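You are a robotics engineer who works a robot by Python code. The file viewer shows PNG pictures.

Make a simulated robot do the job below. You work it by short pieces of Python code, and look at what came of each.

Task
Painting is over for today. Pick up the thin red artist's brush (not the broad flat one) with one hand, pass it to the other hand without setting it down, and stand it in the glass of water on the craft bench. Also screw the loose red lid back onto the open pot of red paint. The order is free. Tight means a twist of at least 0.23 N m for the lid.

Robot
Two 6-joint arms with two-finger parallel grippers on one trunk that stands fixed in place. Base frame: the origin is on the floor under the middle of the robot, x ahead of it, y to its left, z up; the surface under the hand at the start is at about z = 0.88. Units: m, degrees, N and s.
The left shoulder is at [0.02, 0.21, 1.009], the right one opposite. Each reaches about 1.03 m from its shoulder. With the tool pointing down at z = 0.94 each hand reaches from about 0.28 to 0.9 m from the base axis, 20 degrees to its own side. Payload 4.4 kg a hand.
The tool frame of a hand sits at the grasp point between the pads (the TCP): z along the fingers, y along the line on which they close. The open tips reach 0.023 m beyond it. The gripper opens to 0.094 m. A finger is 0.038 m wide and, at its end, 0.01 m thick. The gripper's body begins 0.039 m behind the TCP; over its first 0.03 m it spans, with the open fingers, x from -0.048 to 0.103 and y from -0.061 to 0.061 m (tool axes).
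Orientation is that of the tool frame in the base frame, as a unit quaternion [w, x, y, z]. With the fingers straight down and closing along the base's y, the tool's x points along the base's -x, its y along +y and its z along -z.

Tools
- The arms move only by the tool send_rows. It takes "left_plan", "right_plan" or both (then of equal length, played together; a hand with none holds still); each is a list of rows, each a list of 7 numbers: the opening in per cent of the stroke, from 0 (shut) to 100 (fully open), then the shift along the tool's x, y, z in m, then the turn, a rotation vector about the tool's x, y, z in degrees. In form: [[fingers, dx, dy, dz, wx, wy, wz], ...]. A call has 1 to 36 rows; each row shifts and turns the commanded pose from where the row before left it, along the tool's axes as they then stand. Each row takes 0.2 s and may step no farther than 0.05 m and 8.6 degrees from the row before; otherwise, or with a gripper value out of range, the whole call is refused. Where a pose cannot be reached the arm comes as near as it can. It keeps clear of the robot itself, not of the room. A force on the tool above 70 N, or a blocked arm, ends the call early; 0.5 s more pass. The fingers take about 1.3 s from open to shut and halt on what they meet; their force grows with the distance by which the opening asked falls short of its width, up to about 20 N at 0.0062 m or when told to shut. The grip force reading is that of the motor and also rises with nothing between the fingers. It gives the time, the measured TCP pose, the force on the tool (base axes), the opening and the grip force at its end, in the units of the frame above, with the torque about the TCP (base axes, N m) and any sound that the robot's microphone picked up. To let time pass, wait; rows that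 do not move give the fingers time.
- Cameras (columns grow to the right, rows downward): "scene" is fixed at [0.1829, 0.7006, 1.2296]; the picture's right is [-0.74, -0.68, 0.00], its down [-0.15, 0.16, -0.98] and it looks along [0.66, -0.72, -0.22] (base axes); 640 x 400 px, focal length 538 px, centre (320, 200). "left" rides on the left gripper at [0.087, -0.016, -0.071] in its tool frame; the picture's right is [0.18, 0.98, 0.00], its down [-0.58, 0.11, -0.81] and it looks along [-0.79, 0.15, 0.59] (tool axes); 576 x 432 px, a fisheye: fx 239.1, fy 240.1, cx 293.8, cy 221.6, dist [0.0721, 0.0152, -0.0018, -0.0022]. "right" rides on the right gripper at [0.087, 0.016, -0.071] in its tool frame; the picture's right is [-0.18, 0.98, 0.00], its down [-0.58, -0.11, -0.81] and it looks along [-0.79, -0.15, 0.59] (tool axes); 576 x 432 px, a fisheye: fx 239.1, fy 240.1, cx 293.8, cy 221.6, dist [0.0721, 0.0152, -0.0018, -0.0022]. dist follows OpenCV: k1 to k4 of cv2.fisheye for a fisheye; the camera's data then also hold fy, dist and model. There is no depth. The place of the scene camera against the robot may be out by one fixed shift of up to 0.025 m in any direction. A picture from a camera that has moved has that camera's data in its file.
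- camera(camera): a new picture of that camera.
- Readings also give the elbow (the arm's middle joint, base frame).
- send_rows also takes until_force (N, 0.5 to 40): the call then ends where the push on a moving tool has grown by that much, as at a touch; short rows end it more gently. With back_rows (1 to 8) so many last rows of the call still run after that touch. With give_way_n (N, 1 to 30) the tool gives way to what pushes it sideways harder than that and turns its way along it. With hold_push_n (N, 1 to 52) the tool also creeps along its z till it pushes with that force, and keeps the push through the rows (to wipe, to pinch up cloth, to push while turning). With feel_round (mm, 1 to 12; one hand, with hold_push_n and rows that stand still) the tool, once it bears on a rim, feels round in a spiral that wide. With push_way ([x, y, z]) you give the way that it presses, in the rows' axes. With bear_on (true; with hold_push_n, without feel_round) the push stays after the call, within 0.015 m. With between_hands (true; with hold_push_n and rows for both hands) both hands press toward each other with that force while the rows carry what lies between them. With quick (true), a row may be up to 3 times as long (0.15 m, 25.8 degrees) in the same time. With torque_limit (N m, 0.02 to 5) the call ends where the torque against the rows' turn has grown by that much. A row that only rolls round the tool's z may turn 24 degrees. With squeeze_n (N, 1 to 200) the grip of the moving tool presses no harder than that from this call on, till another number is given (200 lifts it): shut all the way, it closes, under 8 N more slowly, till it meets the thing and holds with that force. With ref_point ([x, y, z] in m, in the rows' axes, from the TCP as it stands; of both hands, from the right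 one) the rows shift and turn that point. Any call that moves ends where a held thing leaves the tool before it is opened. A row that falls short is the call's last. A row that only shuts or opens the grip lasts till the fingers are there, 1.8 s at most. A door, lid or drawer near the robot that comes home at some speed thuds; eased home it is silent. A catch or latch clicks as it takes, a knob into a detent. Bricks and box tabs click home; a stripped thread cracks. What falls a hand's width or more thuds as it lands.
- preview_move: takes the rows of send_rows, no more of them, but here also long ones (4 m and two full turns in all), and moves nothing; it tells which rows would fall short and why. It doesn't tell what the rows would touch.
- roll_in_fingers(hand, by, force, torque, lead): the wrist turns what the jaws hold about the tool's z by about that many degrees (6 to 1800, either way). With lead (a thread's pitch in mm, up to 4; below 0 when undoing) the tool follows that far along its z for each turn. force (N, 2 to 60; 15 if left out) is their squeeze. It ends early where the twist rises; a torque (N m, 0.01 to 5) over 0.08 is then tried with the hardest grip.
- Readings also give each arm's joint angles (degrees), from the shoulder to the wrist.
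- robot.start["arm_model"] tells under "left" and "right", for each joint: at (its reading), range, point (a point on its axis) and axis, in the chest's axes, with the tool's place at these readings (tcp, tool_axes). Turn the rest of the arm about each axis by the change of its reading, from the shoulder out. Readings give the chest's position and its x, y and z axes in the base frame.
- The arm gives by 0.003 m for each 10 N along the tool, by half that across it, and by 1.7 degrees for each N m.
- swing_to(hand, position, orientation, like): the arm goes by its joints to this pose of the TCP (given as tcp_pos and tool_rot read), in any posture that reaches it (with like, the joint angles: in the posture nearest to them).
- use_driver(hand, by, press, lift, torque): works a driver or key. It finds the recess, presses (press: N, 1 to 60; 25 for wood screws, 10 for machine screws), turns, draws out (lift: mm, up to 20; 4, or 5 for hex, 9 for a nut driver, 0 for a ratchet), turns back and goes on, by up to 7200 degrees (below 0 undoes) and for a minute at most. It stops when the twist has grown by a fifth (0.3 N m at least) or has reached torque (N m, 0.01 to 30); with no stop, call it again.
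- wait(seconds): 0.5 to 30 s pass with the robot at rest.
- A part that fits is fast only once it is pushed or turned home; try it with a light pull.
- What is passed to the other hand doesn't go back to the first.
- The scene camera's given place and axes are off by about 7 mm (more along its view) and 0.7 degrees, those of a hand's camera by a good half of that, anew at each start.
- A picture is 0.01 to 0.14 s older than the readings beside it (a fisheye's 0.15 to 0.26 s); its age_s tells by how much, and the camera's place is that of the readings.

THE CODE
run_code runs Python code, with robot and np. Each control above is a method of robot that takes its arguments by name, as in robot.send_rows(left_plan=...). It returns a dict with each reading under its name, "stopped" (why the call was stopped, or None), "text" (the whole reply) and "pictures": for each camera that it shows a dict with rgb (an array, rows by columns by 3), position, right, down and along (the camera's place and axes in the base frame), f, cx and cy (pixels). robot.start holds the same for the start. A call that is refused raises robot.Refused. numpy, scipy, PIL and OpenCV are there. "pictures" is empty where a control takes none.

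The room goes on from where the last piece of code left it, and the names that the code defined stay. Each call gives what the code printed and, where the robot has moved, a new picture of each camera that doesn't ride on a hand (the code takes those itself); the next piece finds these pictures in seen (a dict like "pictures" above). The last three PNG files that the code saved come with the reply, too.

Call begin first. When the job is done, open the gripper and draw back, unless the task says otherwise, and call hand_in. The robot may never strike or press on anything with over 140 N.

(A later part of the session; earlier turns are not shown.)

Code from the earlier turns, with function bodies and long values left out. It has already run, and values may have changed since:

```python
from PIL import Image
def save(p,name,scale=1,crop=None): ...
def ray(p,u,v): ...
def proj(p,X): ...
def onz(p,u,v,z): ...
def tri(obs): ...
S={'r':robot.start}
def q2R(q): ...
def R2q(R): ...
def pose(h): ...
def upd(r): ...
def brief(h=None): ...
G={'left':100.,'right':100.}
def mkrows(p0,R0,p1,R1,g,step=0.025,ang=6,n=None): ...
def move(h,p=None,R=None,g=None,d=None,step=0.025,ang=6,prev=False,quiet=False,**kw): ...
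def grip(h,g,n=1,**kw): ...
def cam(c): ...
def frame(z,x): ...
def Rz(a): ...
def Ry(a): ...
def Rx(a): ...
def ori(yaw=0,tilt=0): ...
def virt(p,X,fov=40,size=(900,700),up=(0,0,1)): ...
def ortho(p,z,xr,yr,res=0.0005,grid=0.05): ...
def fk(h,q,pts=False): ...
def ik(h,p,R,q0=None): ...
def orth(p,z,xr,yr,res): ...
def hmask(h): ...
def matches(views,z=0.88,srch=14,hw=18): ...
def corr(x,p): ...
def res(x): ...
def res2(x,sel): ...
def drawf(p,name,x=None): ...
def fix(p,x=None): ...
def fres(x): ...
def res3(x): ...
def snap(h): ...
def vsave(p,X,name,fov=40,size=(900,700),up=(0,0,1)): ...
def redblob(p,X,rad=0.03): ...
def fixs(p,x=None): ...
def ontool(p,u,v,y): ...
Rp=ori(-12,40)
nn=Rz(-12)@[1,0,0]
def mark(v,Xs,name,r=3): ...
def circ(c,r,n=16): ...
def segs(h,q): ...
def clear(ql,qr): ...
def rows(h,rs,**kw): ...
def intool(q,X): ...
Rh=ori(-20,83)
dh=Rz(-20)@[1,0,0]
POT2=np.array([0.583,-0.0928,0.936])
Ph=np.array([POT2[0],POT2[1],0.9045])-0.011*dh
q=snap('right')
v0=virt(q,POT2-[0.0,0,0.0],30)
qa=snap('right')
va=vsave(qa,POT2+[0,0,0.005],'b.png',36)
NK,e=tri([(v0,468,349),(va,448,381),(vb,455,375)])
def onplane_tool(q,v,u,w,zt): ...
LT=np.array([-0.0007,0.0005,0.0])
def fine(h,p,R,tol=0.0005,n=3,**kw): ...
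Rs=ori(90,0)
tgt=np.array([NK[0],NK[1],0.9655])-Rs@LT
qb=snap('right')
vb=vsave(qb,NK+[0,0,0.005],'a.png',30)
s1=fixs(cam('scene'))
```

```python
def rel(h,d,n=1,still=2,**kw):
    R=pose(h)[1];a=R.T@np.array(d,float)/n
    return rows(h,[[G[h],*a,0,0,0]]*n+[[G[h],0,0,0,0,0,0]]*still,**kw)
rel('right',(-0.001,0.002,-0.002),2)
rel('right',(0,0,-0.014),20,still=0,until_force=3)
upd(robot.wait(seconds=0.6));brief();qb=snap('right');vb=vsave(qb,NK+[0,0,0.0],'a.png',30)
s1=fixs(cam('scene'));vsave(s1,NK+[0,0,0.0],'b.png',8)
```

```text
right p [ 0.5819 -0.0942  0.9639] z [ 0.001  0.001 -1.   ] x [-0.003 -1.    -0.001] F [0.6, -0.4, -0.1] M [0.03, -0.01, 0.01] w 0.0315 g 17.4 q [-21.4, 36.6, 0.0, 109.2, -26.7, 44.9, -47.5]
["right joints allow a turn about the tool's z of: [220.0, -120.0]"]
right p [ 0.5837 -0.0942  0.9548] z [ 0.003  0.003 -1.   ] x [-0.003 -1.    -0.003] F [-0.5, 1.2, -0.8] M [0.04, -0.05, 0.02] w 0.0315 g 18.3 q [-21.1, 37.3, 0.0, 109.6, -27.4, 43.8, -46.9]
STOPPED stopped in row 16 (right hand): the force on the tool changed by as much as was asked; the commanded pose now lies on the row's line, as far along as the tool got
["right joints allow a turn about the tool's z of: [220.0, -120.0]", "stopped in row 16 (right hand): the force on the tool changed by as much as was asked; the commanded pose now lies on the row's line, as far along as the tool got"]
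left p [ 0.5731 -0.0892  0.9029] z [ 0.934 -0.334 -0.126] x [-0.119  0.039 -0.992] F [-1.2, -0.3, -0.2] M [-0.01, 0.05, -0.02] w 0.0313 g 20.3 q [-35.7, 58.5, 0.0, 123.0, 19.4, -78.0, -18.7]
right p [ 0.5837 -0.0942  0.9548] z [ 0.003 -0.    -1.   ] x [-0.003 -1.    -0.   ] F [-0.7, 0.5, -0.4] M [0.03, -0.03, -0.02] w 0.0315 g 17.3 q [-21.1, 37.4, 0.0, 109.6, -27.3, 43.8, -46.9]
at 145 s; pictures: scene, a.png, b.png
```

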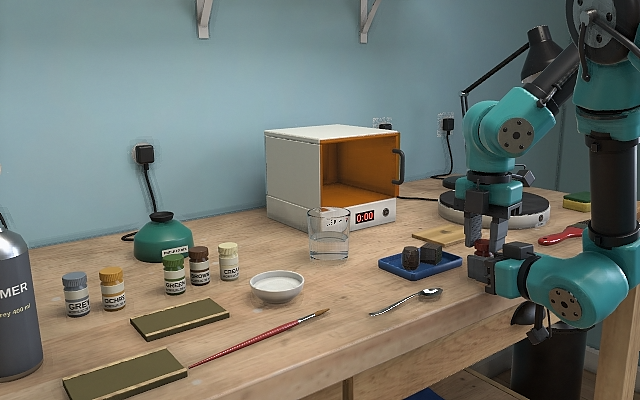

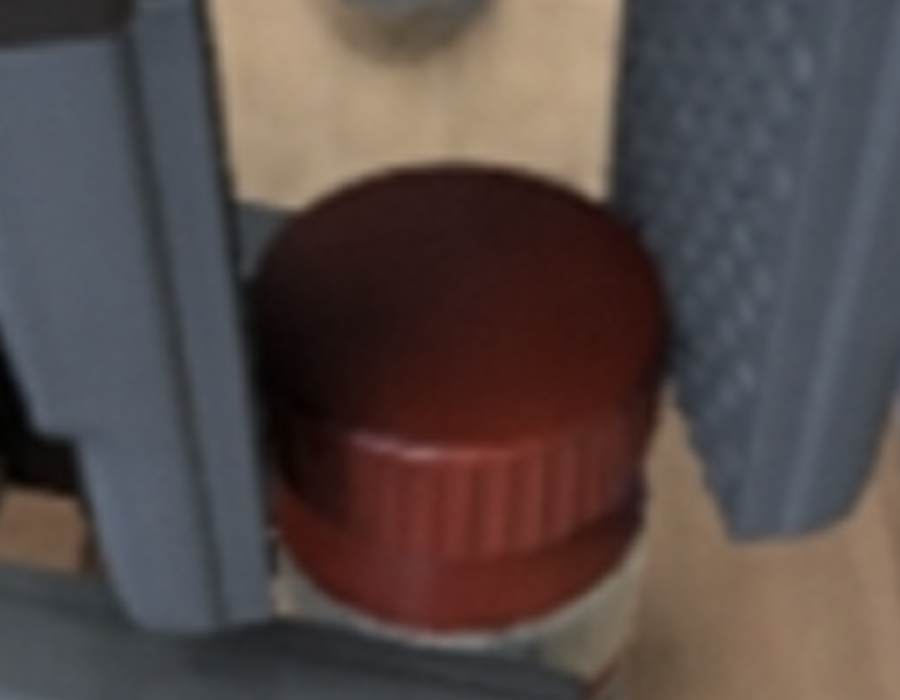

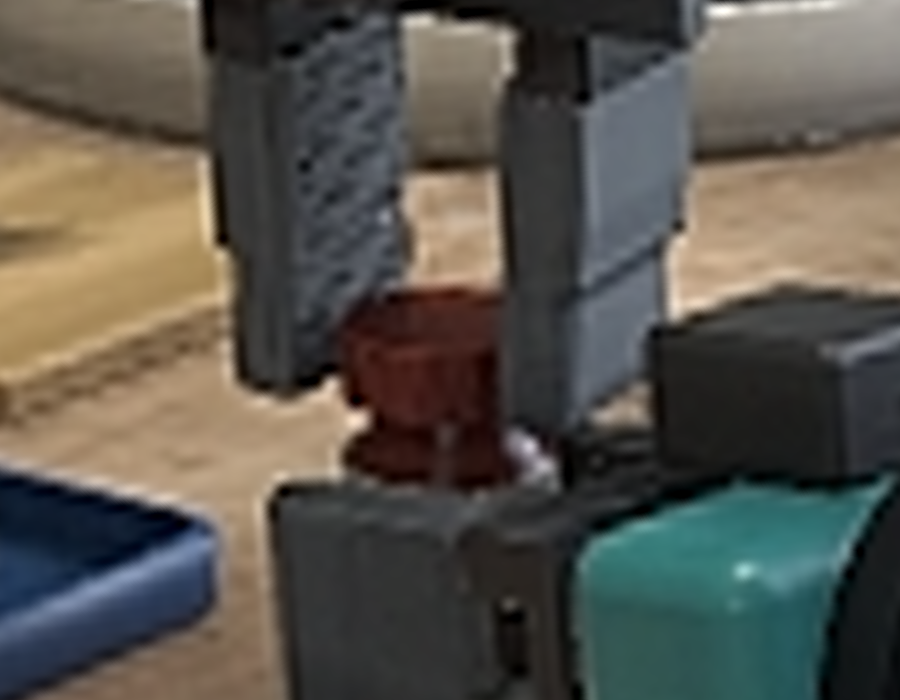

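```python
print(robot.preview_move(right_plan=[[0,0,0,0,0,0,10]]*18)['text'])
r=rows('right',[[0,0,0,0,0,0,0]]*3+[[0,0,0,0,0,0,6]]*15,hold_push_n=4,torque_limit=0.15)
upd(robot.wait(seconds=0.6));brief();qb=snap('right');vb=vsave(qb,NK+[0,0,0.0],'a.png',30)
s1=fixs(cam('scene'));vsave(s1,NK+[0,0,0.0],'b.png',8)
```

```text
every row is in reach
right p [ 0.5837 -0.0932  0.9545] z [-0.004  0.002 -1.   ] x [-1.    -0.     0.004] F [-1.9, 3.5, 3.6] M [0.05, 0.02, 0.06] w 0.0315 g 17.5 q [-21.1, 37.5, 0.0, 109.5, -27.1, 44.0, 42.7]
["right joints allow a turn about the tool's z of: [130.0, -210.0]"]
left p [ 0.5718 -0.0888  0.9025] z [ 0.934 -0.335 -0.124] x [-0.118  0.041 -0.992] F [2.3, -1.5, -0.5] M [0.08, 0.08, -0.06] w 0.0313 g 19.9 q [-35.7, 58.4, 0.0, 122.8, 19.4, -77.7, -18.9]
right p [ 0.5837 -0.0933  0.9545] z [-0.004  0.002 -1.   ] x [-1.    -0.     0.004] F [-2.8, 2.5, 3.7] M [0.08, 0.02, 0.05] w 0.0315 g 17.5 q [-21.1, 37.5, 0.0, 109.5, -27.1, 44.0, 42.8]
at 149 s; pictures: scene, a.png, b.png
```

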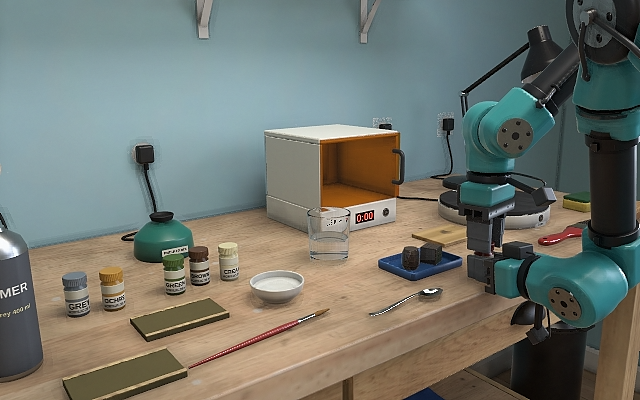

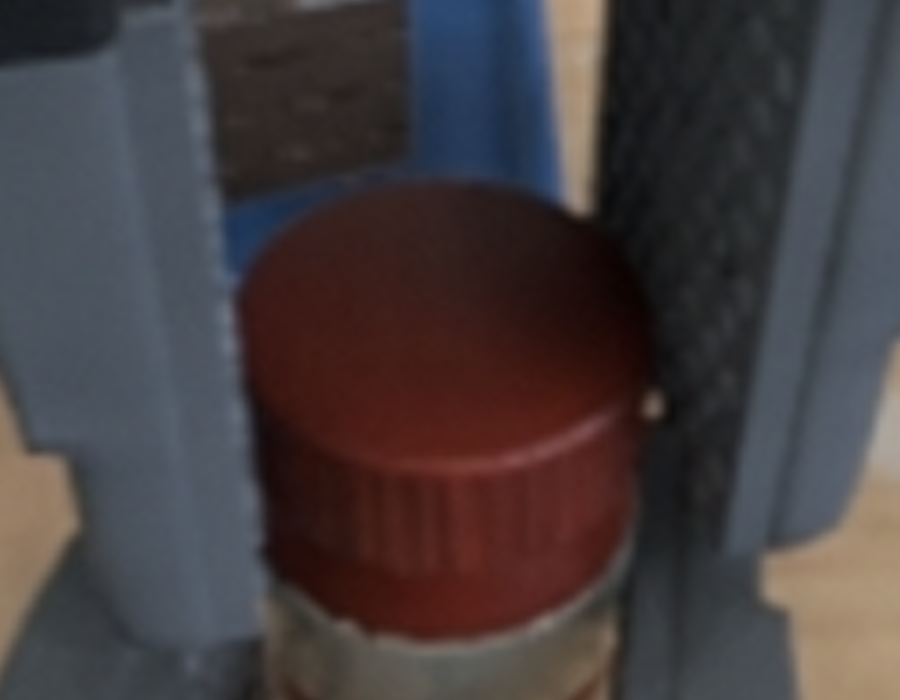

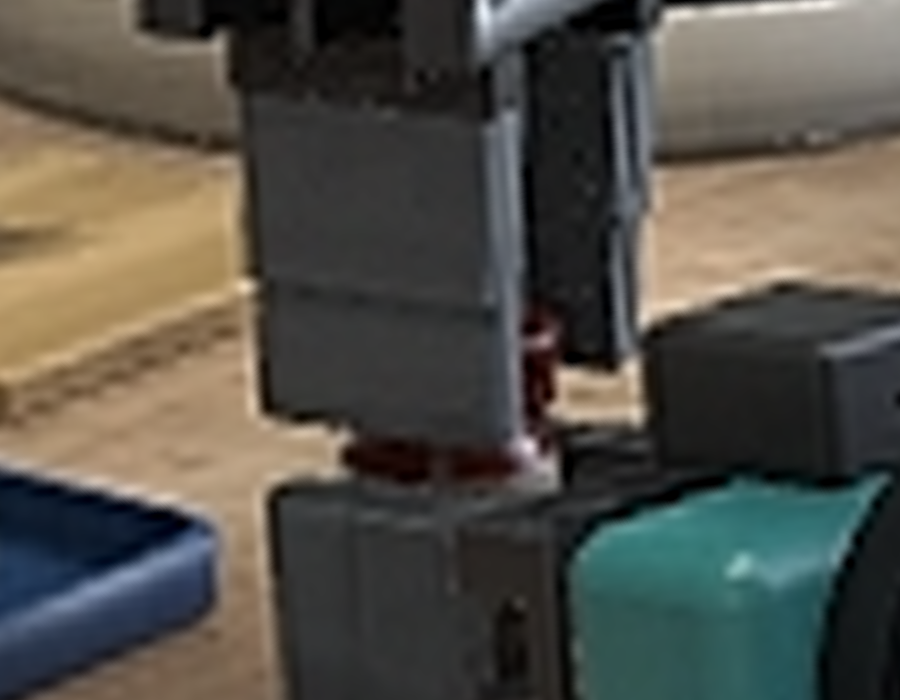

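```python
R=pose('right')[1];a=R.T@np.array([-0.0007,0.0007,0])
r=rows('right',[[0,*a,0,0,0]]+[[0,0,0,0,0,0,5]]*16,hold_push_n=4,torque_limit=0.15)
upd(robot.wait(seconds=0.6));brief();qb=snap('right');vb=vsave(qb,NK+[0,0,0.0],'a.png',30)
s1=fixs(cam('scene'));vsave(s1,NK+[0,0,0.0],'b.png',8)
```

```text
right p [ 0.5832 -0.0929  0.9523] z [-0.003  0.005 -1.   ] x [-0.17   0.985  0.006] F [1.9, 2.1, 3.5] M [0.03, -0.06, 0.01] w 0.0315 g 18.1 q [-21.2, 37.5, 0.0, 109.6, -27.3, 43.7, 123.1]
["right joints allow a turn about the tool's z of: [50.0, -290.0]"]
left p [ 0.5709 -0.0897  0.9023] z [ 0.934 -0.336 -0.12 ] x [-0.113  0.04  -0.993] F [-1.7, -3.5, 0.5] M [0.05, -0.11, -0.1] w 0.0313 g 20.2 q [-35.8, 58.5, 0.0, 123.0, 19.3, -78.2, -18.8]
right p [ 0.5831 -0.0929  0.9523] z [-0.002  0.001 -1.   ] x [-0.166  0.986  0.002] F [2.7, 3.3, 2.7] M [0.01, -0.04, 0.01] w 0.0315 g 17.2 q [-21.2, 37.5, 0.0, 109.7, -27.3, 43.7, 123.3]
at 154 s; pictures: scene, a.png, b.png
```

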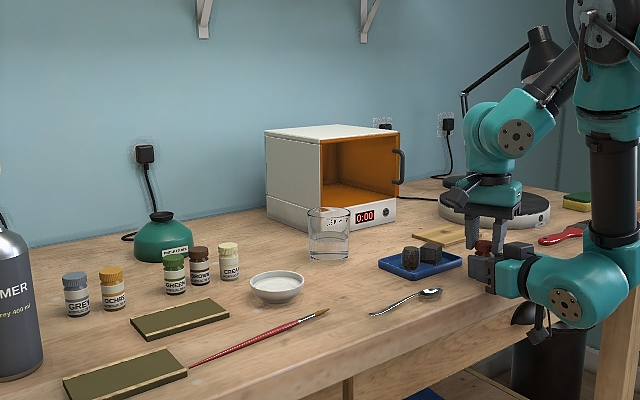

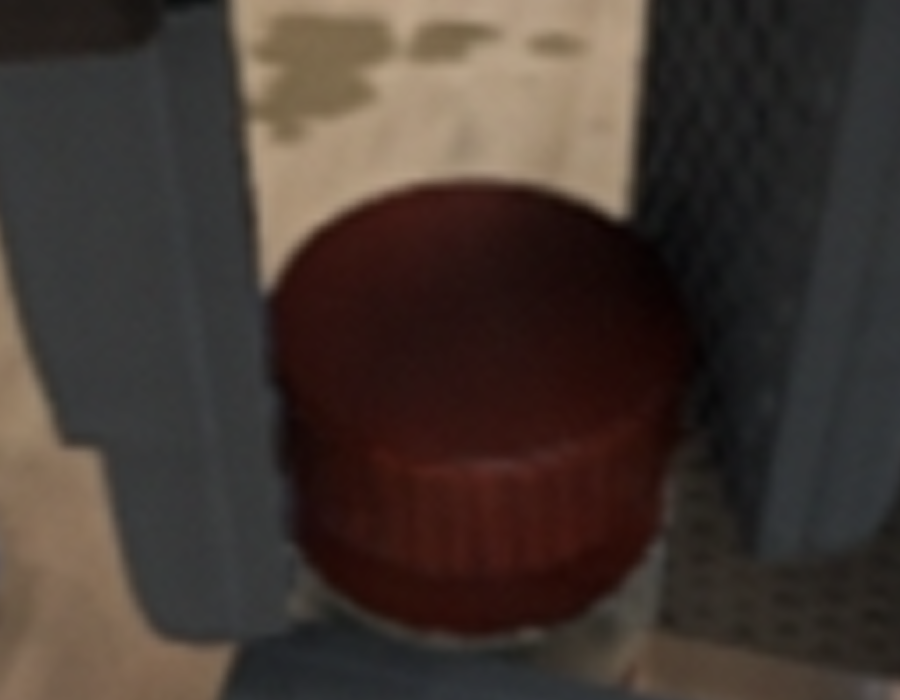

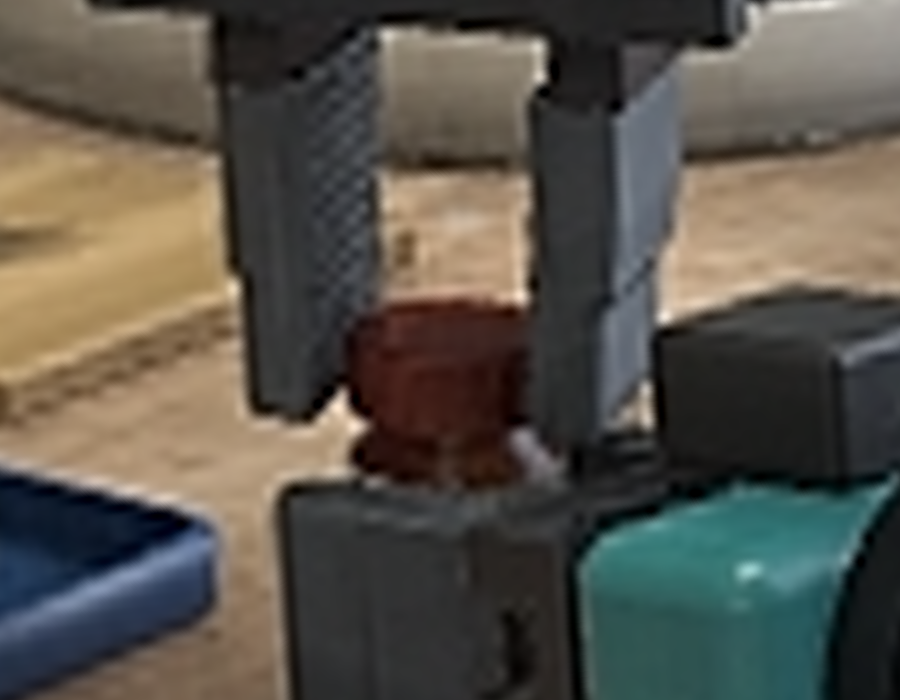

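```python
grip('right',48)
rows('right',[[48,0,0,-0.0008,0,0,0]]+[[48,0,0,0,0,0,-10]]*8+[[48,0,0,0,0,0,0]]*2)
upd(robot.wait(seconds=0.5));qa=snap('right');va=vsave(qa,NK+[0,0,0.0],'a.png',30)
rows('right',[[48,0,0,0,0,0,-10]]*11+[[48,0,0,0,0,0,0]]*2)
upd(robot.wait(seconds=0.5));brief();qb=snap('right');vb=vsave(qb,NK+[0,0,0.0],'b.png',30)
s1=fixs(cam('scene'));vsave(s1,NK+[0,0,0.0],'c.png',8)
```

```text
right p [ 0.5834 -0.0924  0.9522] z [-0.003  0.003 -1.   ] x [-0.168  0.986  0.003] F [-0.2, 0.2, 0.9] M [0.03, 0.03, 0.01] w 0.0452 g 0.1 q [-21.2, 37.6, 0.0, 109.5, -27.2, 43.9, 123.1]
["right joints allow a turn about the tool's z of: [50.0, -290.0]"]
right p [ 0.5833 -0.0941  0.9527] z [-0.002 -0.002 -1.   ] x [-1.     0.006  0.002] F [0.5, -0.6, -1.0] M [-0.02, -0.02, 0.01] w 0.0452 g 0.0 q [-21.1, 37.6, 0.0, 109.7, -27.6, 43.7, 43.4]
["right joints allow a turn about the tool's z of: [130.0, -210.0]"]
right p [ 0.584  -0.0937  0.9528] z [ 0.002 -0.001 -1.   ] x [ 0.339 -0.941  0.002] F [-0.4, -0.1, 0.3] M [0.0, -0.03, -0.02] w 0.0452 g 0.1 q [-21.1, 37.5, 0.0, 109.7, -27.6, 43.7, -66.6]
["right joints allow a turn about the tool's z of: [240.0, -100.0]"]
left p [ 0.5717 -0.089   0.9024] z [ 0.934 -0.334 -0.124] x [-0.118  0.039 -0.992] F [-0.3, -0.3, -0.4] M [0.03, -0.01, 0.01] w 0.0313 g 20.0 q [-35.7, 58.5, 0.0, 123.0, 19.4, -78.1, -18.7]
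right p [ 0.5841 -0.0937  0.9526] z [-0.001 -0.002 -1.   ] x [ 0.339 -0.941  0.001] F [-1.2, -0.7, -0.7] M [0.02, 0.0, -0.04] w 0.0452 g 0.1 q [-21.1, 37.6, 0.0, 109.7, -27.6, 43.7, -66.6]
at 161 s; pictures: scene, a.png, b.png, c.png
```

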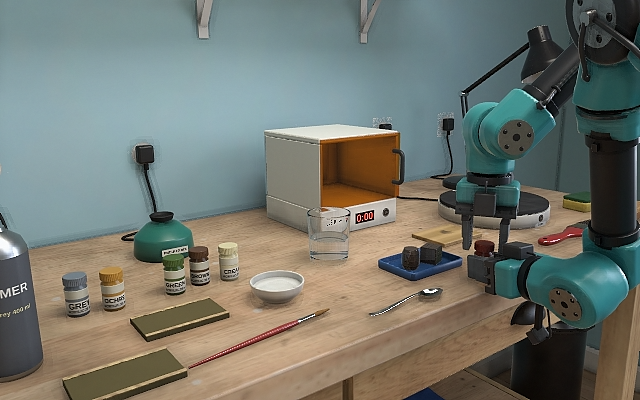

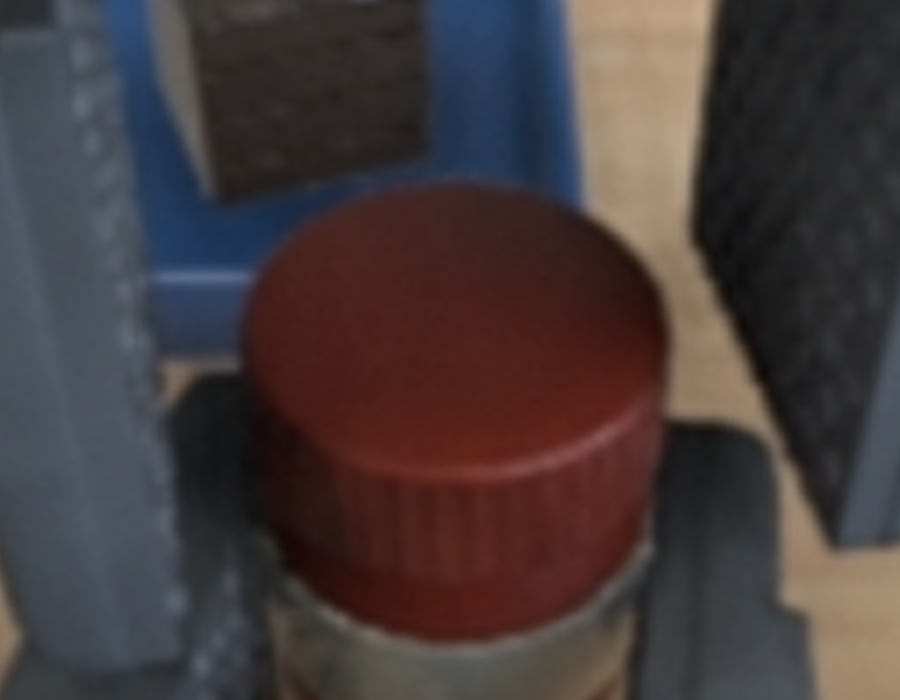

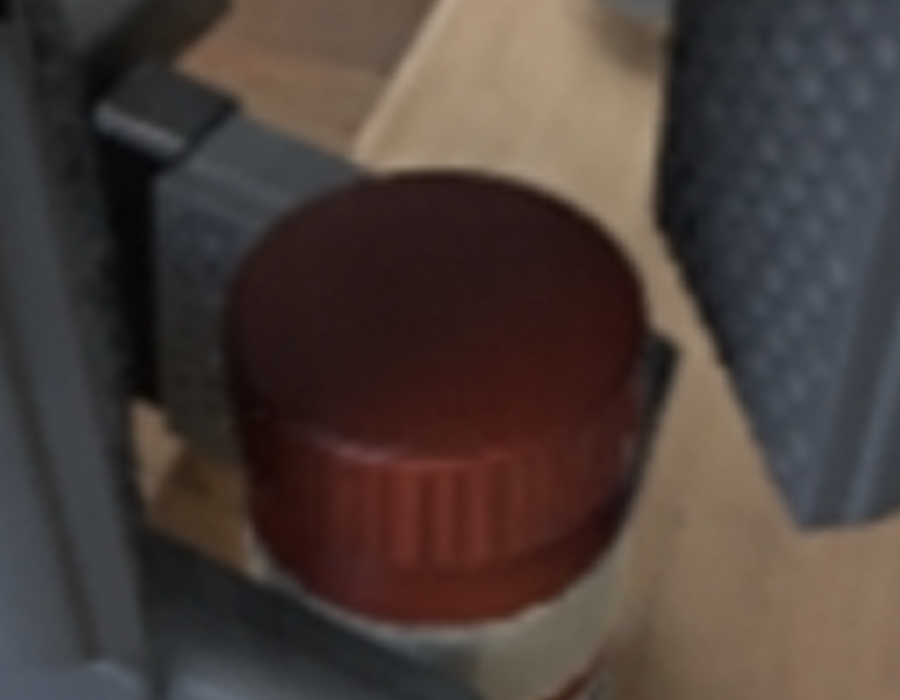

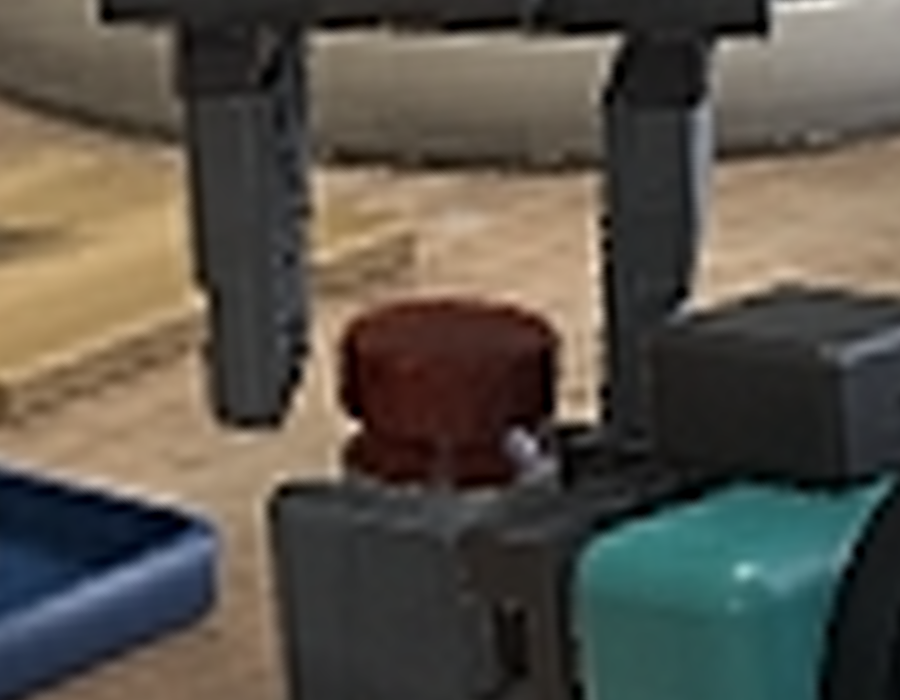

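```python
C,e=tri([(va,456,326),(vb,436,312)]);print(C,e,intool(qa,C),intool(qb,C))
p,R=pose('right');d=np.clip(np.r_[(C-p)[:2],0],-0.0015,0.0015)*0.8
rel('right',d)
grip('right',37);grip('right',0,squeeze_n=200)
upd(robot.wait(seconds=0.6));brief()
r=rows('right',[[0,0,0,0,0,0,0]]*2+[[0,0,0,0,0,0,3]]*34,hold_push_n=3,torque_limit=0.14)
upd(robot.wait(seconds=0.6));brief()
```

```text
[ 0.5822 -0.0934  0.9398] [0.0002, 0.0002] [0.0011 0.0008 0.0128] [-0.0009  0.0017  0.0128]
right p [ 0.5815 -0.093   0.953 ] z [ 0.002 -0.001 -1.   ] x [ 0.339 -0.941  0.002] F [0.3, 0.3, 0.4] M [-0.02, -0.02, 0.0] w 0.0452 g 0.0 q [-21.1, 37.4, 0.0, 110.1, -27.7, 43.5, -66.4]
["right joints allow a turn about the tool's z of: [240.0, -100.0]"]
right p [ 0.5819 -0.0928  0.953 ] z [ 0.002 -0.001 -1.   ] x [ 0.339 -0.941  0.002] F [0.7, 0.1, -0.3] M [0.01, -0.04, -0.03] w 0.0348 g 1.3 q [-21.1, 37.4, 0.0, 110.1, -27.7, 43.5, -66.4]
["right joints allow a turn about the tool's z of: [240.0, -100.0]"]
right p [ 0.5819 -0.0934  0.9527] z [ 0.002  0.003 -1.   ] x [ 0.337 -0.941 -0.002] F [3.1, 0.2, -0.6] M [0.01, -0.03, 0.0] w 0.0318 g 20.4 q [-21.1, 37.4, 0.0, 110.0, -27.8, 43.3, -66.4]
["right joints allow a turn about the tool's z of: [240.0, -100.0]"]
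left p [ 0.5712 -0.0889  0.9021] z [ 0.935 -0.333 -0.122] x [-0.115  0.04  -0.993] F [-2.7, -1.6, 0.3] M [0.05, -0.11, -0.01] w 0.0313 g 20.3 q [-35.8, 58.5, 0.0, 123.1, 19.3, -78.4, -18.8]
right p [ 0.5819 -0.0934  0.9527] z [ 0.002  0.003 -1.   ] x [ 0.337 -0.941 -0.002] F [3.3, 1.9, 0.0] M [0.01, -0.05, -0.01] w 0.0318 g 19.9 q [-21.1, 37.4, 0.0, 110.0, -27.8, 43.3, -66.4]
right p [ 0.583  -0.0945  0.9522] z [ 0.003  0.005 -1.   ] x [-0.869 -0.495 -0.005] F [0.8, 0.4, 0.5] M [0.04, 0.03, -0.11] w 0.0318 g 19.7 q [-21.1, 37.5, 0.0, 110.1, -27.7, 43.2, 13.6]
STOPPED stopped in row 30 (right hand): the torque grew by the amount asked; the commanded pose is now the measured one
["right joints allow a turn about the tool's z of: [160.0, -180.0]", 'stopped in row 30 (right hand): the torque grew by the amount asked; the commanded pose is now the measured one']
left p [ 0.5712 -0.0892  0.9021] z [ 0.934 -0.337 -0.12 ] x [-0.113  0.041 -0.993] F [-0.1, -1.0, -1.2] M [0.0, -0.01, 0.13] w 0.0313 g 19.8 q [-35.8, 58.5, 0.0, 123.1, 19.3, -78.4, -18.8]
right p [ 0.5831 -0.0945  0.9522] z [ 0.003  0.005 -1.   ] x [-0.869 -0.495 -0.005] F [0.1, 1.3, 0.4] M [-0.03, 0.01, -0.13] w 0.0318 g 19.8 q [-21.1, 37.5, 0.0, 110.1, -27.8, 43.2, 13.6]
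at 171 s; pictures: scene
```

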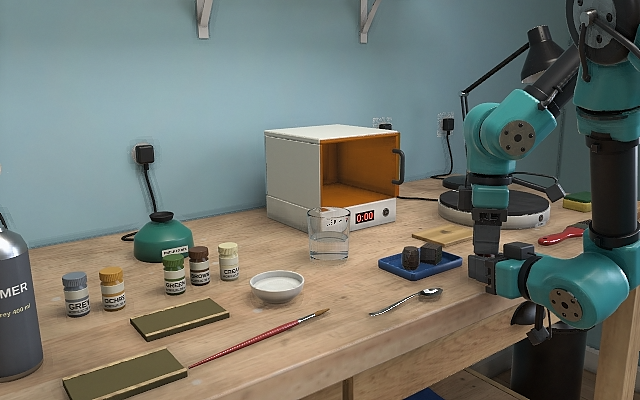

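```python
def tw():
    r=S['r'];return r['right_joint angles'][6],r['right_moment'][2],r['left_moment'][2],r['right_contact_force'],r['right_tcp_pos'][2]
q0=snap('right')
for i in range(10):
    r=upd(robot.send_rows(right_plan=[[0,0,0,0,0,0,0.75]]*2+[[0,0,0,0,0,0,0]]*4));t=tw();print(t,r['stopped'],[l for l in r['text'].split('\n') if 'sound' in l or 'heard' in l])
    if r['stopped'] or abs(t[1])>0.27: break
upd(robot.wait(seconds=1.0));brief();q1=snap('right')
vsave(q0,NK-[0,0,0.01],'a.png',36);vsave(q1,NK-[0,0,0.01],'b.png',36)
```

```text
(14.5, 0.1, -0.12, [0.5, 0.8, 0.5], 0.9521) None []
(15.9, 0.19, -0.23, [0.4, 0.2, 0.6], 0.9521) None []
(17.2, 0.2, -0.14, [-0.6, -0.9, 0.9], 0.9521) None []
(18.7, 0.21, -0.25, [-0.1, -0.4, -0.6], 0.9521) None []
(20.1, 0.26, -0.25, [-0.7, 0.6, 0.7], 0.9521) None []
(21.9, 0.26, -0.27, [0.3, -0.4, 0.4], 0.952) None []
(23.1, 0.29, -0.28, [-0.3, -0.3, 0.0], 0.952) None []
left p [ 0.5714 -0.0893  0.9021] z [ 0.931 -0.345 -0.122] x [-0.114  0.042 -0.993] F [-0.3, 0.3, -0.6] M [0.0, 0.02, -0.33] w 0.0313 g 19.6 q [-35.6, 58.4, 0.0, 123.3, 18.4, -78.2, -18.7]
right p [ 0.5832 -0.0946  0.952 ] z [ 0.003  0.005 -1.   ] x [-0.939 -0.343 -0.005] F [-0.6, 0.0, -0.2] M [0.02, 0.0, 0.32] w 0.0318 g 19.6 q [-21.0, 37.5, 0.0, 110.1, -27.7, 43.2, 23.1]
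at 181 s; pictures: scene, a.png, b.png
```

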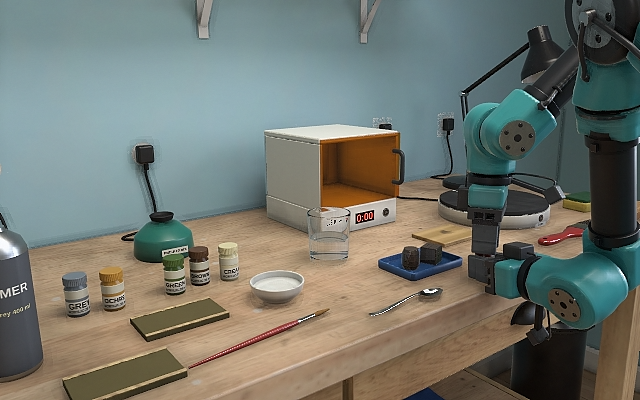

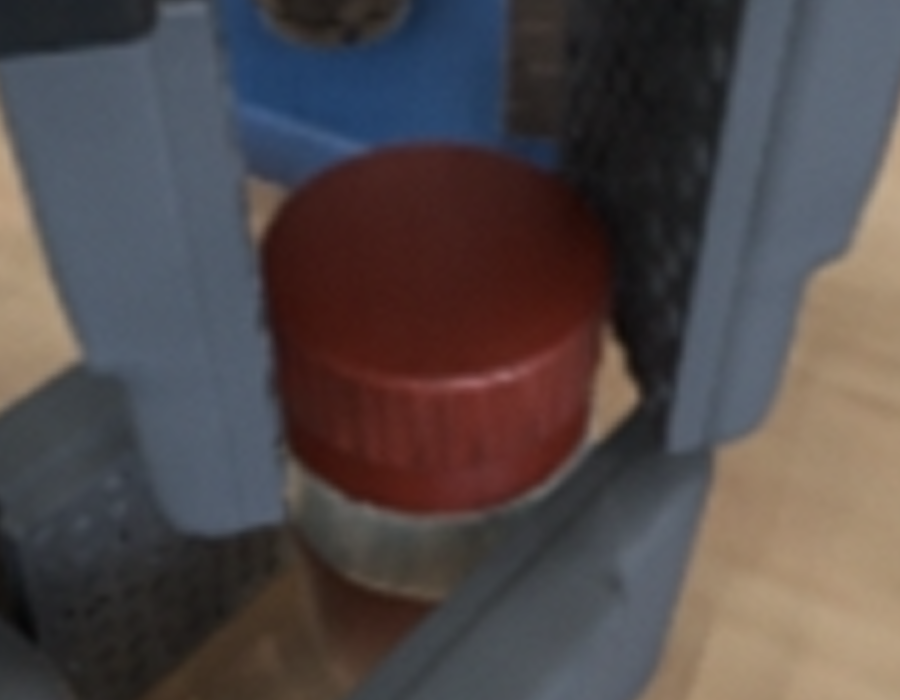

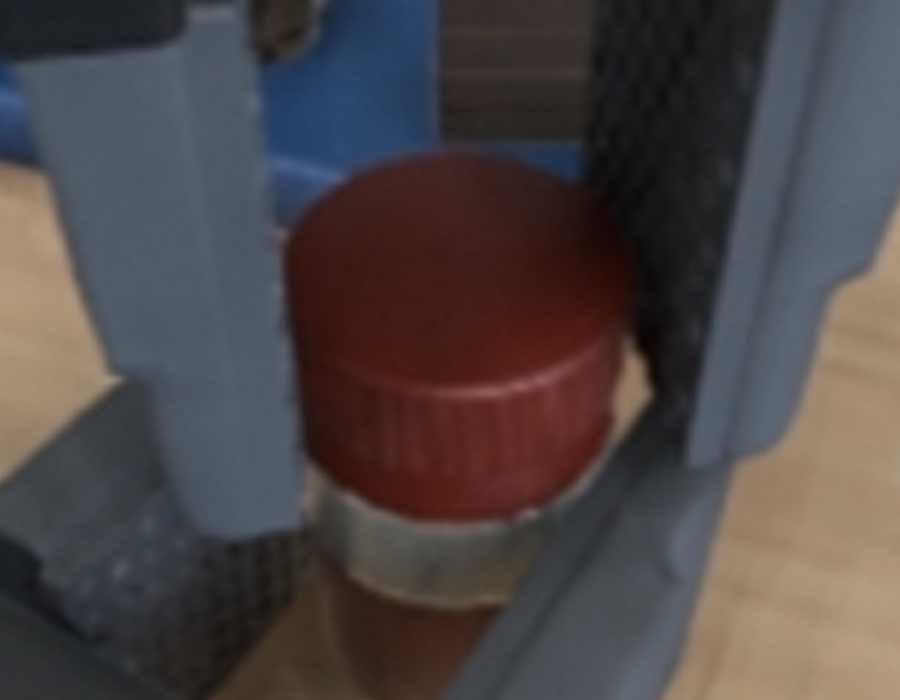

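```python
rows('right',[[0,0,0,0,0,0,0.6]]+[[0,0,0,0,0,0,0]]*4)
upd(robot.wait(seconds=2.0));brief()
grip('right',55)
move('right',d=(0,0,0.05),step=0.01)
upd(robot.wait(seconds=0.5));qa=snap('right');va=vsave(qa,NK+[0,0,0.0],'a.png',30)
grip('left',60)
move('left',d=-0.06*dh+[0,0,0.004],step=0.008)
upd(robot.wait(seconds=0.5))
s1=fixs(cam('scene'));vb=vsave(s1,NK-[0,0,0.025],'b.png',8)
cr=np.array([0.903,0.198,0.91]);vc=vsave(s1,cr,'c.png',8*np.linalg.norm(NK-s1['position'])/np.linalg.norm(cr-s1['position']))
```

```text
right p [ 0.5832 -0.0946  0.952 ] z [ 0.004  0.003 -1.   ] x [-0.942 -0.335 -0.004] F [-0.8, -0.4, 0.1] M [-0.02, 0.01, 0.33] w 0.0318 g 20.5 q [-21.1, 37.5, 0.0, 110.1, -27.7, 43.2, 23.6]
["right joints allow a turn about the tool's z of: [140.0, -190.0]"]
left p [ 0.5713 -0.0893  0.9021] z [ 0.931 -0.345 -0.122] x [-0.114  0.042 -0.993] F [1.0, -0.3, -0.1] M [-0.01, 0.01, -0.31] w 0.0313 g 19.5 q [-35.6, 58.4, 0.0, 123.3, 18.4, -78.2, -18.7]
right p [ 0.5832 -0.0946  0.952 ] z [ 0.004  0.003 -1.   ] x [-0.942 -0.335 -0.004] F [-0.4, -1.2, 0.0] M [-0.01, -0.02, 0.26] w 0.0318 g 20.2 q [-21.1, 37.5, 0.0, 110.1, -27.7, 43.2, 23.7]
right p [ 0.5831 -0.0946  0.952 ] z [ 0.004  0.003 -1.   ] x [-0.946 -0.324 -0.004] F [-0.3, 0.9, 0.0] M [0.02, -0.02, 0.01] w 0.052 g 0.1 q [-21.1, 37.5, 0.0, 110.1, -27.7, 43.1, 24.4]
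["right joints allow a turn about the tool's z of: [140.0, -190.0]"]
right p [ 0.5819 -0.0934  1.0012] z [ 0.004  0.003 -1.   ] x [-0.946 -0.324 -0.004] F [0.2, 0.5, 0.9] M [-0.01, 0.03, -0.01] w 0.052 g 0.1 q [-22.8, 34.0, 0.0, 107.3, -24.5, 49.2, 21.8]
["right joints allow a turn about the tool's z of: [150.0, -190.0]"]
left p [ 0.5713 -0.0892  0.9021] z [ 0.933 -0.339 -0.12 ] x [-0.113  0.041 -0.993] F [-0.5, 0.6, 0.5] M [0.02, 0.02, -0.03] w 0.0562 g 0.0 q [-35.7, 58.5, 0.0, 123.1, 19.0, -78.3, -18.8]
["left joints allow a turn about the tool's z of: [150.0, -190.0]"]
left p [ 0.5156 -0.0679  0.9061] z [ 0.933 -0.339 -0.12 ] x [-0.113  0.041 -0.993] F [-0.3, 0.7, 0.5] M [0.04, 0.02, 0.0] w 0.0562 g 0.0 q [-38.3, 57.3, 0.0, 132.4, 21.2, -85.8, -15.7]
["left joints allow a turn about the tool's z of: [150.0, -180.0]"]
at 190 s; pictures: scene, a.png, b.png, c.png
```

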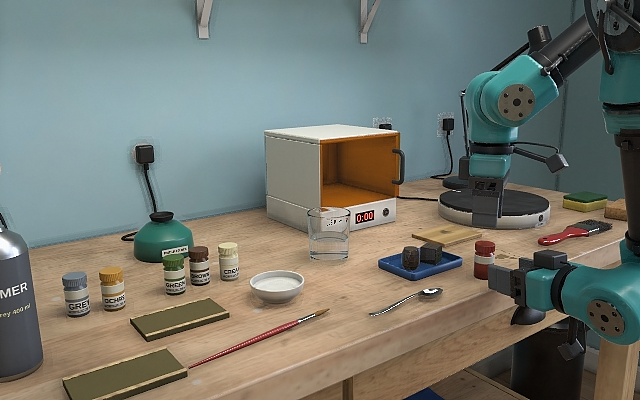

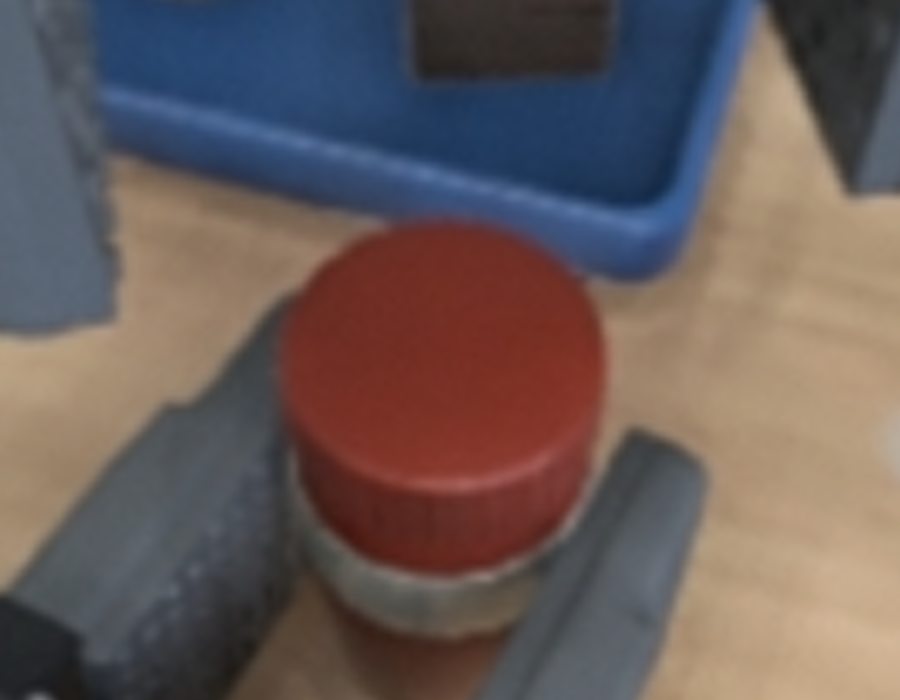

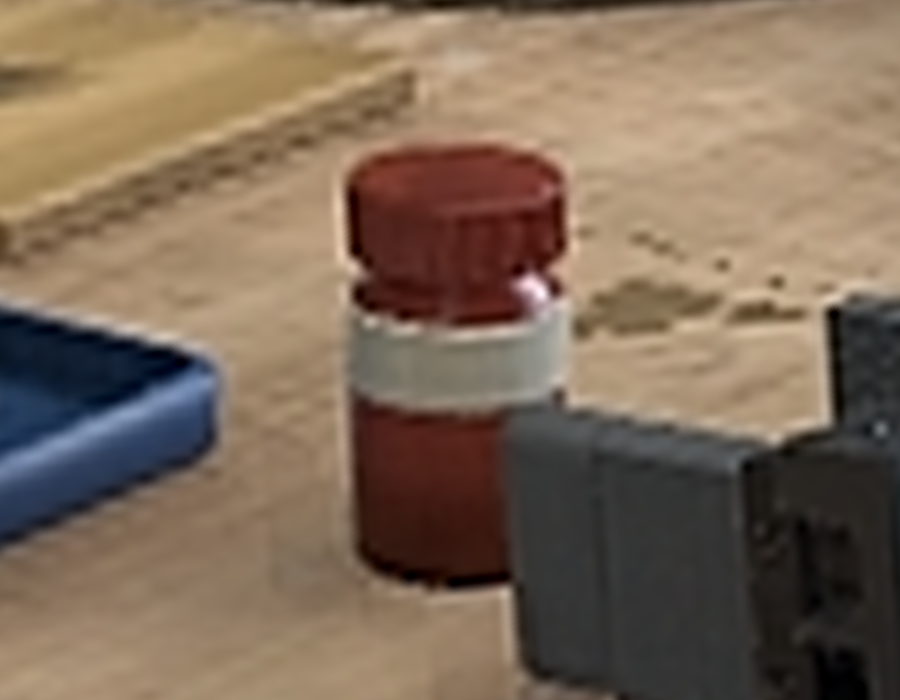

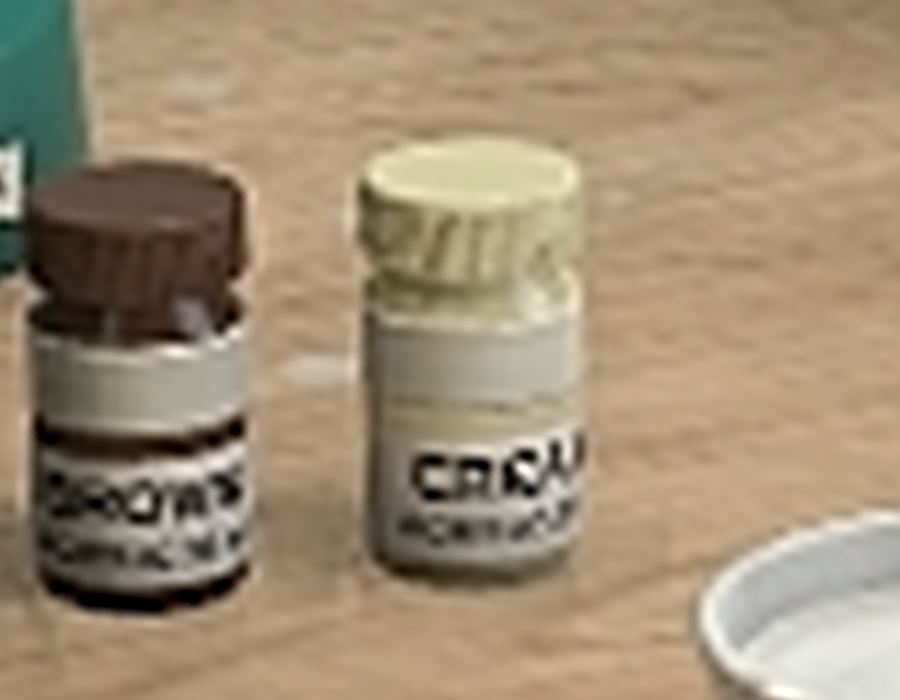

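```python
C,e=tri([(va,444,350),(vb,457,178)]);print(C,e)
move('left',(0.515,-0.04,1.0),Rh,step=0.02)
move('left',(0.53,0.24,1.13),Rh,step=0.03)
P3_=np.array([0.5825,-0.0935,0.939])
Pg=np.array([P3_[0],P3_[1],0.924])-0.010*nn
G['right']=60
move('right',(0.58,-0.10,1.05),ori(-12,10))
move('right',Pg-0.12*Rp[:,2]+[0.03,0,0.02],Rp,ang=4)
move('right',Pg-0.06*Rp[:,2],Rp,step=0.015)
upd(robot.wait(seconds=0.5));q=snap('right')
v=virt(q,P3_-[0,0,0.02],60);mark(v,circ(P3_,0.016)+circ([P3_[0],P3_[1],0.88],0.015),'a.png',2)
```

```text
[ 0.582  -0.0929  0.938 ] [0.0, 0.0]
left p [ 0.5151 -0.0416  1.    ] z [ 0.933 -0.339 -0.12 ] x [-0.113  0.041 -0.993] F [0.0, -0.6, 0.1] M [-0.02, 0.02, -0.01] w 0.0562 g 0.1 q [-39.1, 42.7, 0.0, 135.7, 22.7, -75.3, -19.9]
["left joints allow a turn about the tool's z of: [150.0, -190.0]"]
left p [0.5293 0.2402 1.1307] z [ 0.932 -0.341 -0.12 ] x [-0.113  0.04  -0.993] F [1.2, 0.4, -0.3] M [0.01, 0.03, -0.01] w 0.0562 g 0.0 q [-5.3, 7.9, 0.0, 142.5, -15.0, -47.8, -11.7]
["left joints allow a turn about the tool's z of: [160.0, -180.0]"]
right p [ 0.5799 -0.1027  1.0528] z [ 0.166 -0.036 -0.985] x [-0.963  0.208 -0.17 ] F [-0.7, 0.2, 0.6] M [0.0, 0.0, 0.01] w 0.0566 g 0.1 q [-24.9, 28.0, 0.0, 111.4, -34.2, 46.3, 60.7]
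["right joints allow a turn about the tool's z of: [110.0, -230.0]"]
right p [ 0.5276 -0.0743  1.0332] z [ 0.632 -0.134 -0.763] x [-0.748  0.152 -0.646] F [-0.4, 0.4, 0.3] M [0.01, 0.01, 0.03] w 0.0566 g 0.1 q [-24.9, 23.5, 0.0, 138.1, -106.0, 40.0, 128.6]
["right joints allow a turn about the tool's z of: [40.0, -300.0]"]
right p [ 0.5344 -0.0817  0.9689] z [ 0.625 -0.135 -0.769] x [-0.751  0.163 -0.639] F [0.1, 0.1, 0.4] M [0.0, 0.0, 0.0] w 0.0566 g 0.1 q [-18.8, 30.2, 0.0, 139.1, -120.3, 41.4, 140.5]
["right joints allow a turn about the tool's z of: [30.0, -310.0]"]
at 200 s; pictures: scene, a.png
```

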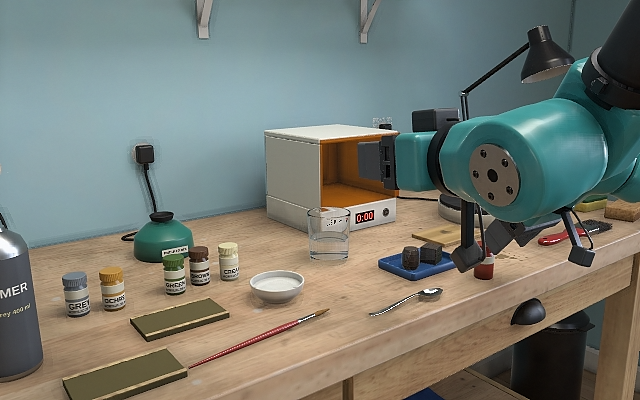

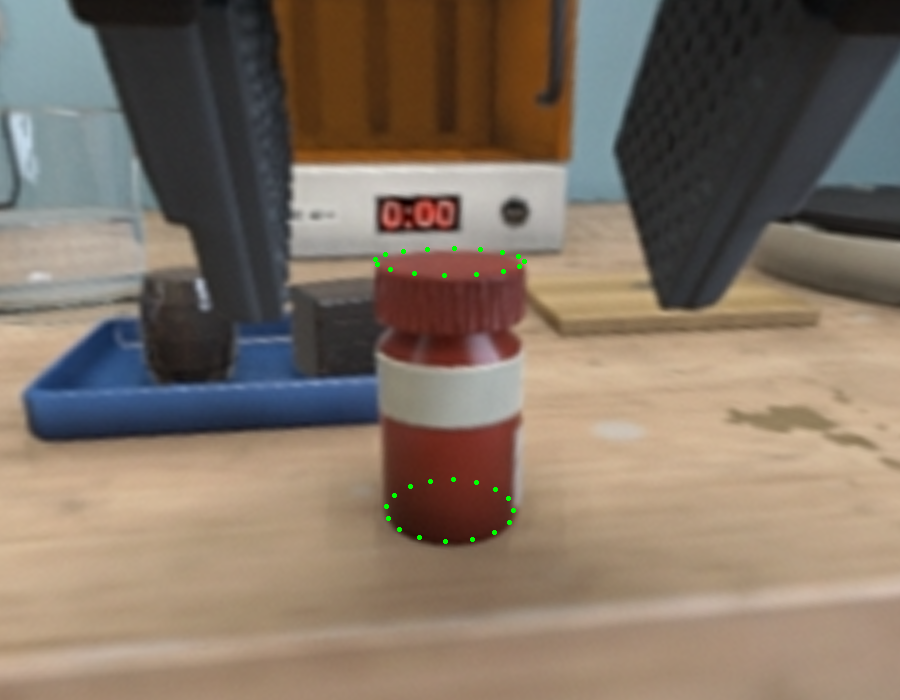

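```python
move('right',Pg,Rp,step=0.006,until_force=4)
fine('right',Pg,Rp,tol=0.001,n=2)
grip('right',39);r=grip('right',0,squeeze_n=14)
if 0.028<r['right_gripper_width']<0.035:
    PgM,RgM=pose('right')
    move('right',d=(0,0,0.02),step=0.005)
    move('right',d=(0.0,0,0.07),step=0.015)
    PF=np.array([0.877,-0.169,PgM[2]]);Pd=PF-0.0105*nn
    move('right',Pd+[-0.03,0.005,0.075],RgM,step=0.018)
    move('right',Pd+[0,0,0.012],RgM,step=0.008,until_force=4)
    upd(robot.wait(seconds=0.5));q=snap('right');s1=fixs(cam('scene'))
    mark(virt(q,PF,70),circ([PF[0],PF[1],0.88],0.016),'a.png',2)
    mark(virt(s1,PF,20),circ([PF[0],PF[1],0.88],0.016),'b.png',2)
```

```text
right p [ 0.5742 -0.0912  0.9247] z [ 0.631 -0.125 -0.765] x [-0.748  0.162 -0.644] F [0.9, 0.1, 0.2] M [0.01, 0.0, 0.0] w 0.0566 g 0.1 q [-13.2, 36.7, 0.0, 134.4, -129.0, 41.4, 144.2]
["right joints allow a turn about the tool's z of: [20.0, -310.0]"]
right p [ 0.5722 -0.0907  0.9251] z [ 0.626 -0.131 -0.769] x [-0.752  0.158 -0.639] F [0.0, -0.2, -0.2] M [0.02, 0.03, 0.01] w 0.0566 g 0.0 q [-13.5, 36.5, 0.0, 134.6, -128.0, 41.4, 143.3]
["right joints allow a turn about the tool's z of: [30.0, -310.0]"]
right p [ 0.573  -0.0929  0.9248] z [ 0.626 -0.131 -0.769] x [-0.752  0.158 -0.639] F [0.0, 0.2, -0.2] M [0.0, 0.0, -0.02] w 0.0369 g 0.0 q [-13.4, 36.5, 0.0, 134.5, -128.0, 41.3, 143.2]
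["right joints allow a turn about the tool's z of: [30.0, -310.0]"]
right p [ 0.573  -0.0929  0.9248] z [ 0.626 -0.131 -0.769] x [-0.752  0.158 -0.639] F [-0.4, 0.4, 0.8] M [-0.03, 0.01, 0.05] w 0.032 g 14.0 q [-13.4, 36.5, 0.0, 134.5, -128.0, 41.3, 143.2]
["right joints allow a turn about the tool's z of: [30.0, -310.0]"]
right p [ 0.573 -0.092  0.945] z [ 0.626 -0.128 -0.769] x [-0.754  0.155 -0.639] F [0.7, 0.4, -0.1] M [-0.03, -0.01, 0.03] w 0.032 g 13.4 q [-14.6, 34.1, 0.0, 134.4, -124.5, 40.1, 140.0]
["right joints allow a turn about the tool's z of: [30.0, -310.0]"]
right p [ 0.5709 -0.0926  1.0154] z [ 0.626 -0.129 -0.769] x [-0.753  0.157 -0.639] F [0.1, -0.8, 0.2] M [0.0, 0.0, -0.01] w 0.032 g 14.0 q [-19.4, 26.9, 0.0, 133.2, -109.7, 37.3, 127.1]
["right joints allow a turn about the tool's z of: [40.0, -300.0]"]
right p [ 0.8365 -0.1608  1.0005] z [ 0.626 -0.129 -0.769] x [-0.753  0.157 -0.639] F [0.3, -0.2, -0.5] M [0.01, 0.0, 0.01] w 0.032 g 12.9 q [-9.9, 48.2, 0.0, 87.3, -80.4, 29.6, 82.8]
["right joints allow a turn about the tool's z of: [90.0, -250.0]"]
right p [ 0.8686 -0.1675  0.9372] z [ 0.626 -0.135 -0.768] x [-0.75   0.163 -0.641] F [-0.9, -0.4, -0.5] M [0.0, -0.04, -0.04] w 0.032 g 13.7 q [-7.0, 55.3, 0.0, 81.8, -84.9, 27.8, 85.9]
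["right joints allow a turn about the tool's z of: [80.0, -260.0]"]
at 216 s; pictures: scene, a.png, b.png
```

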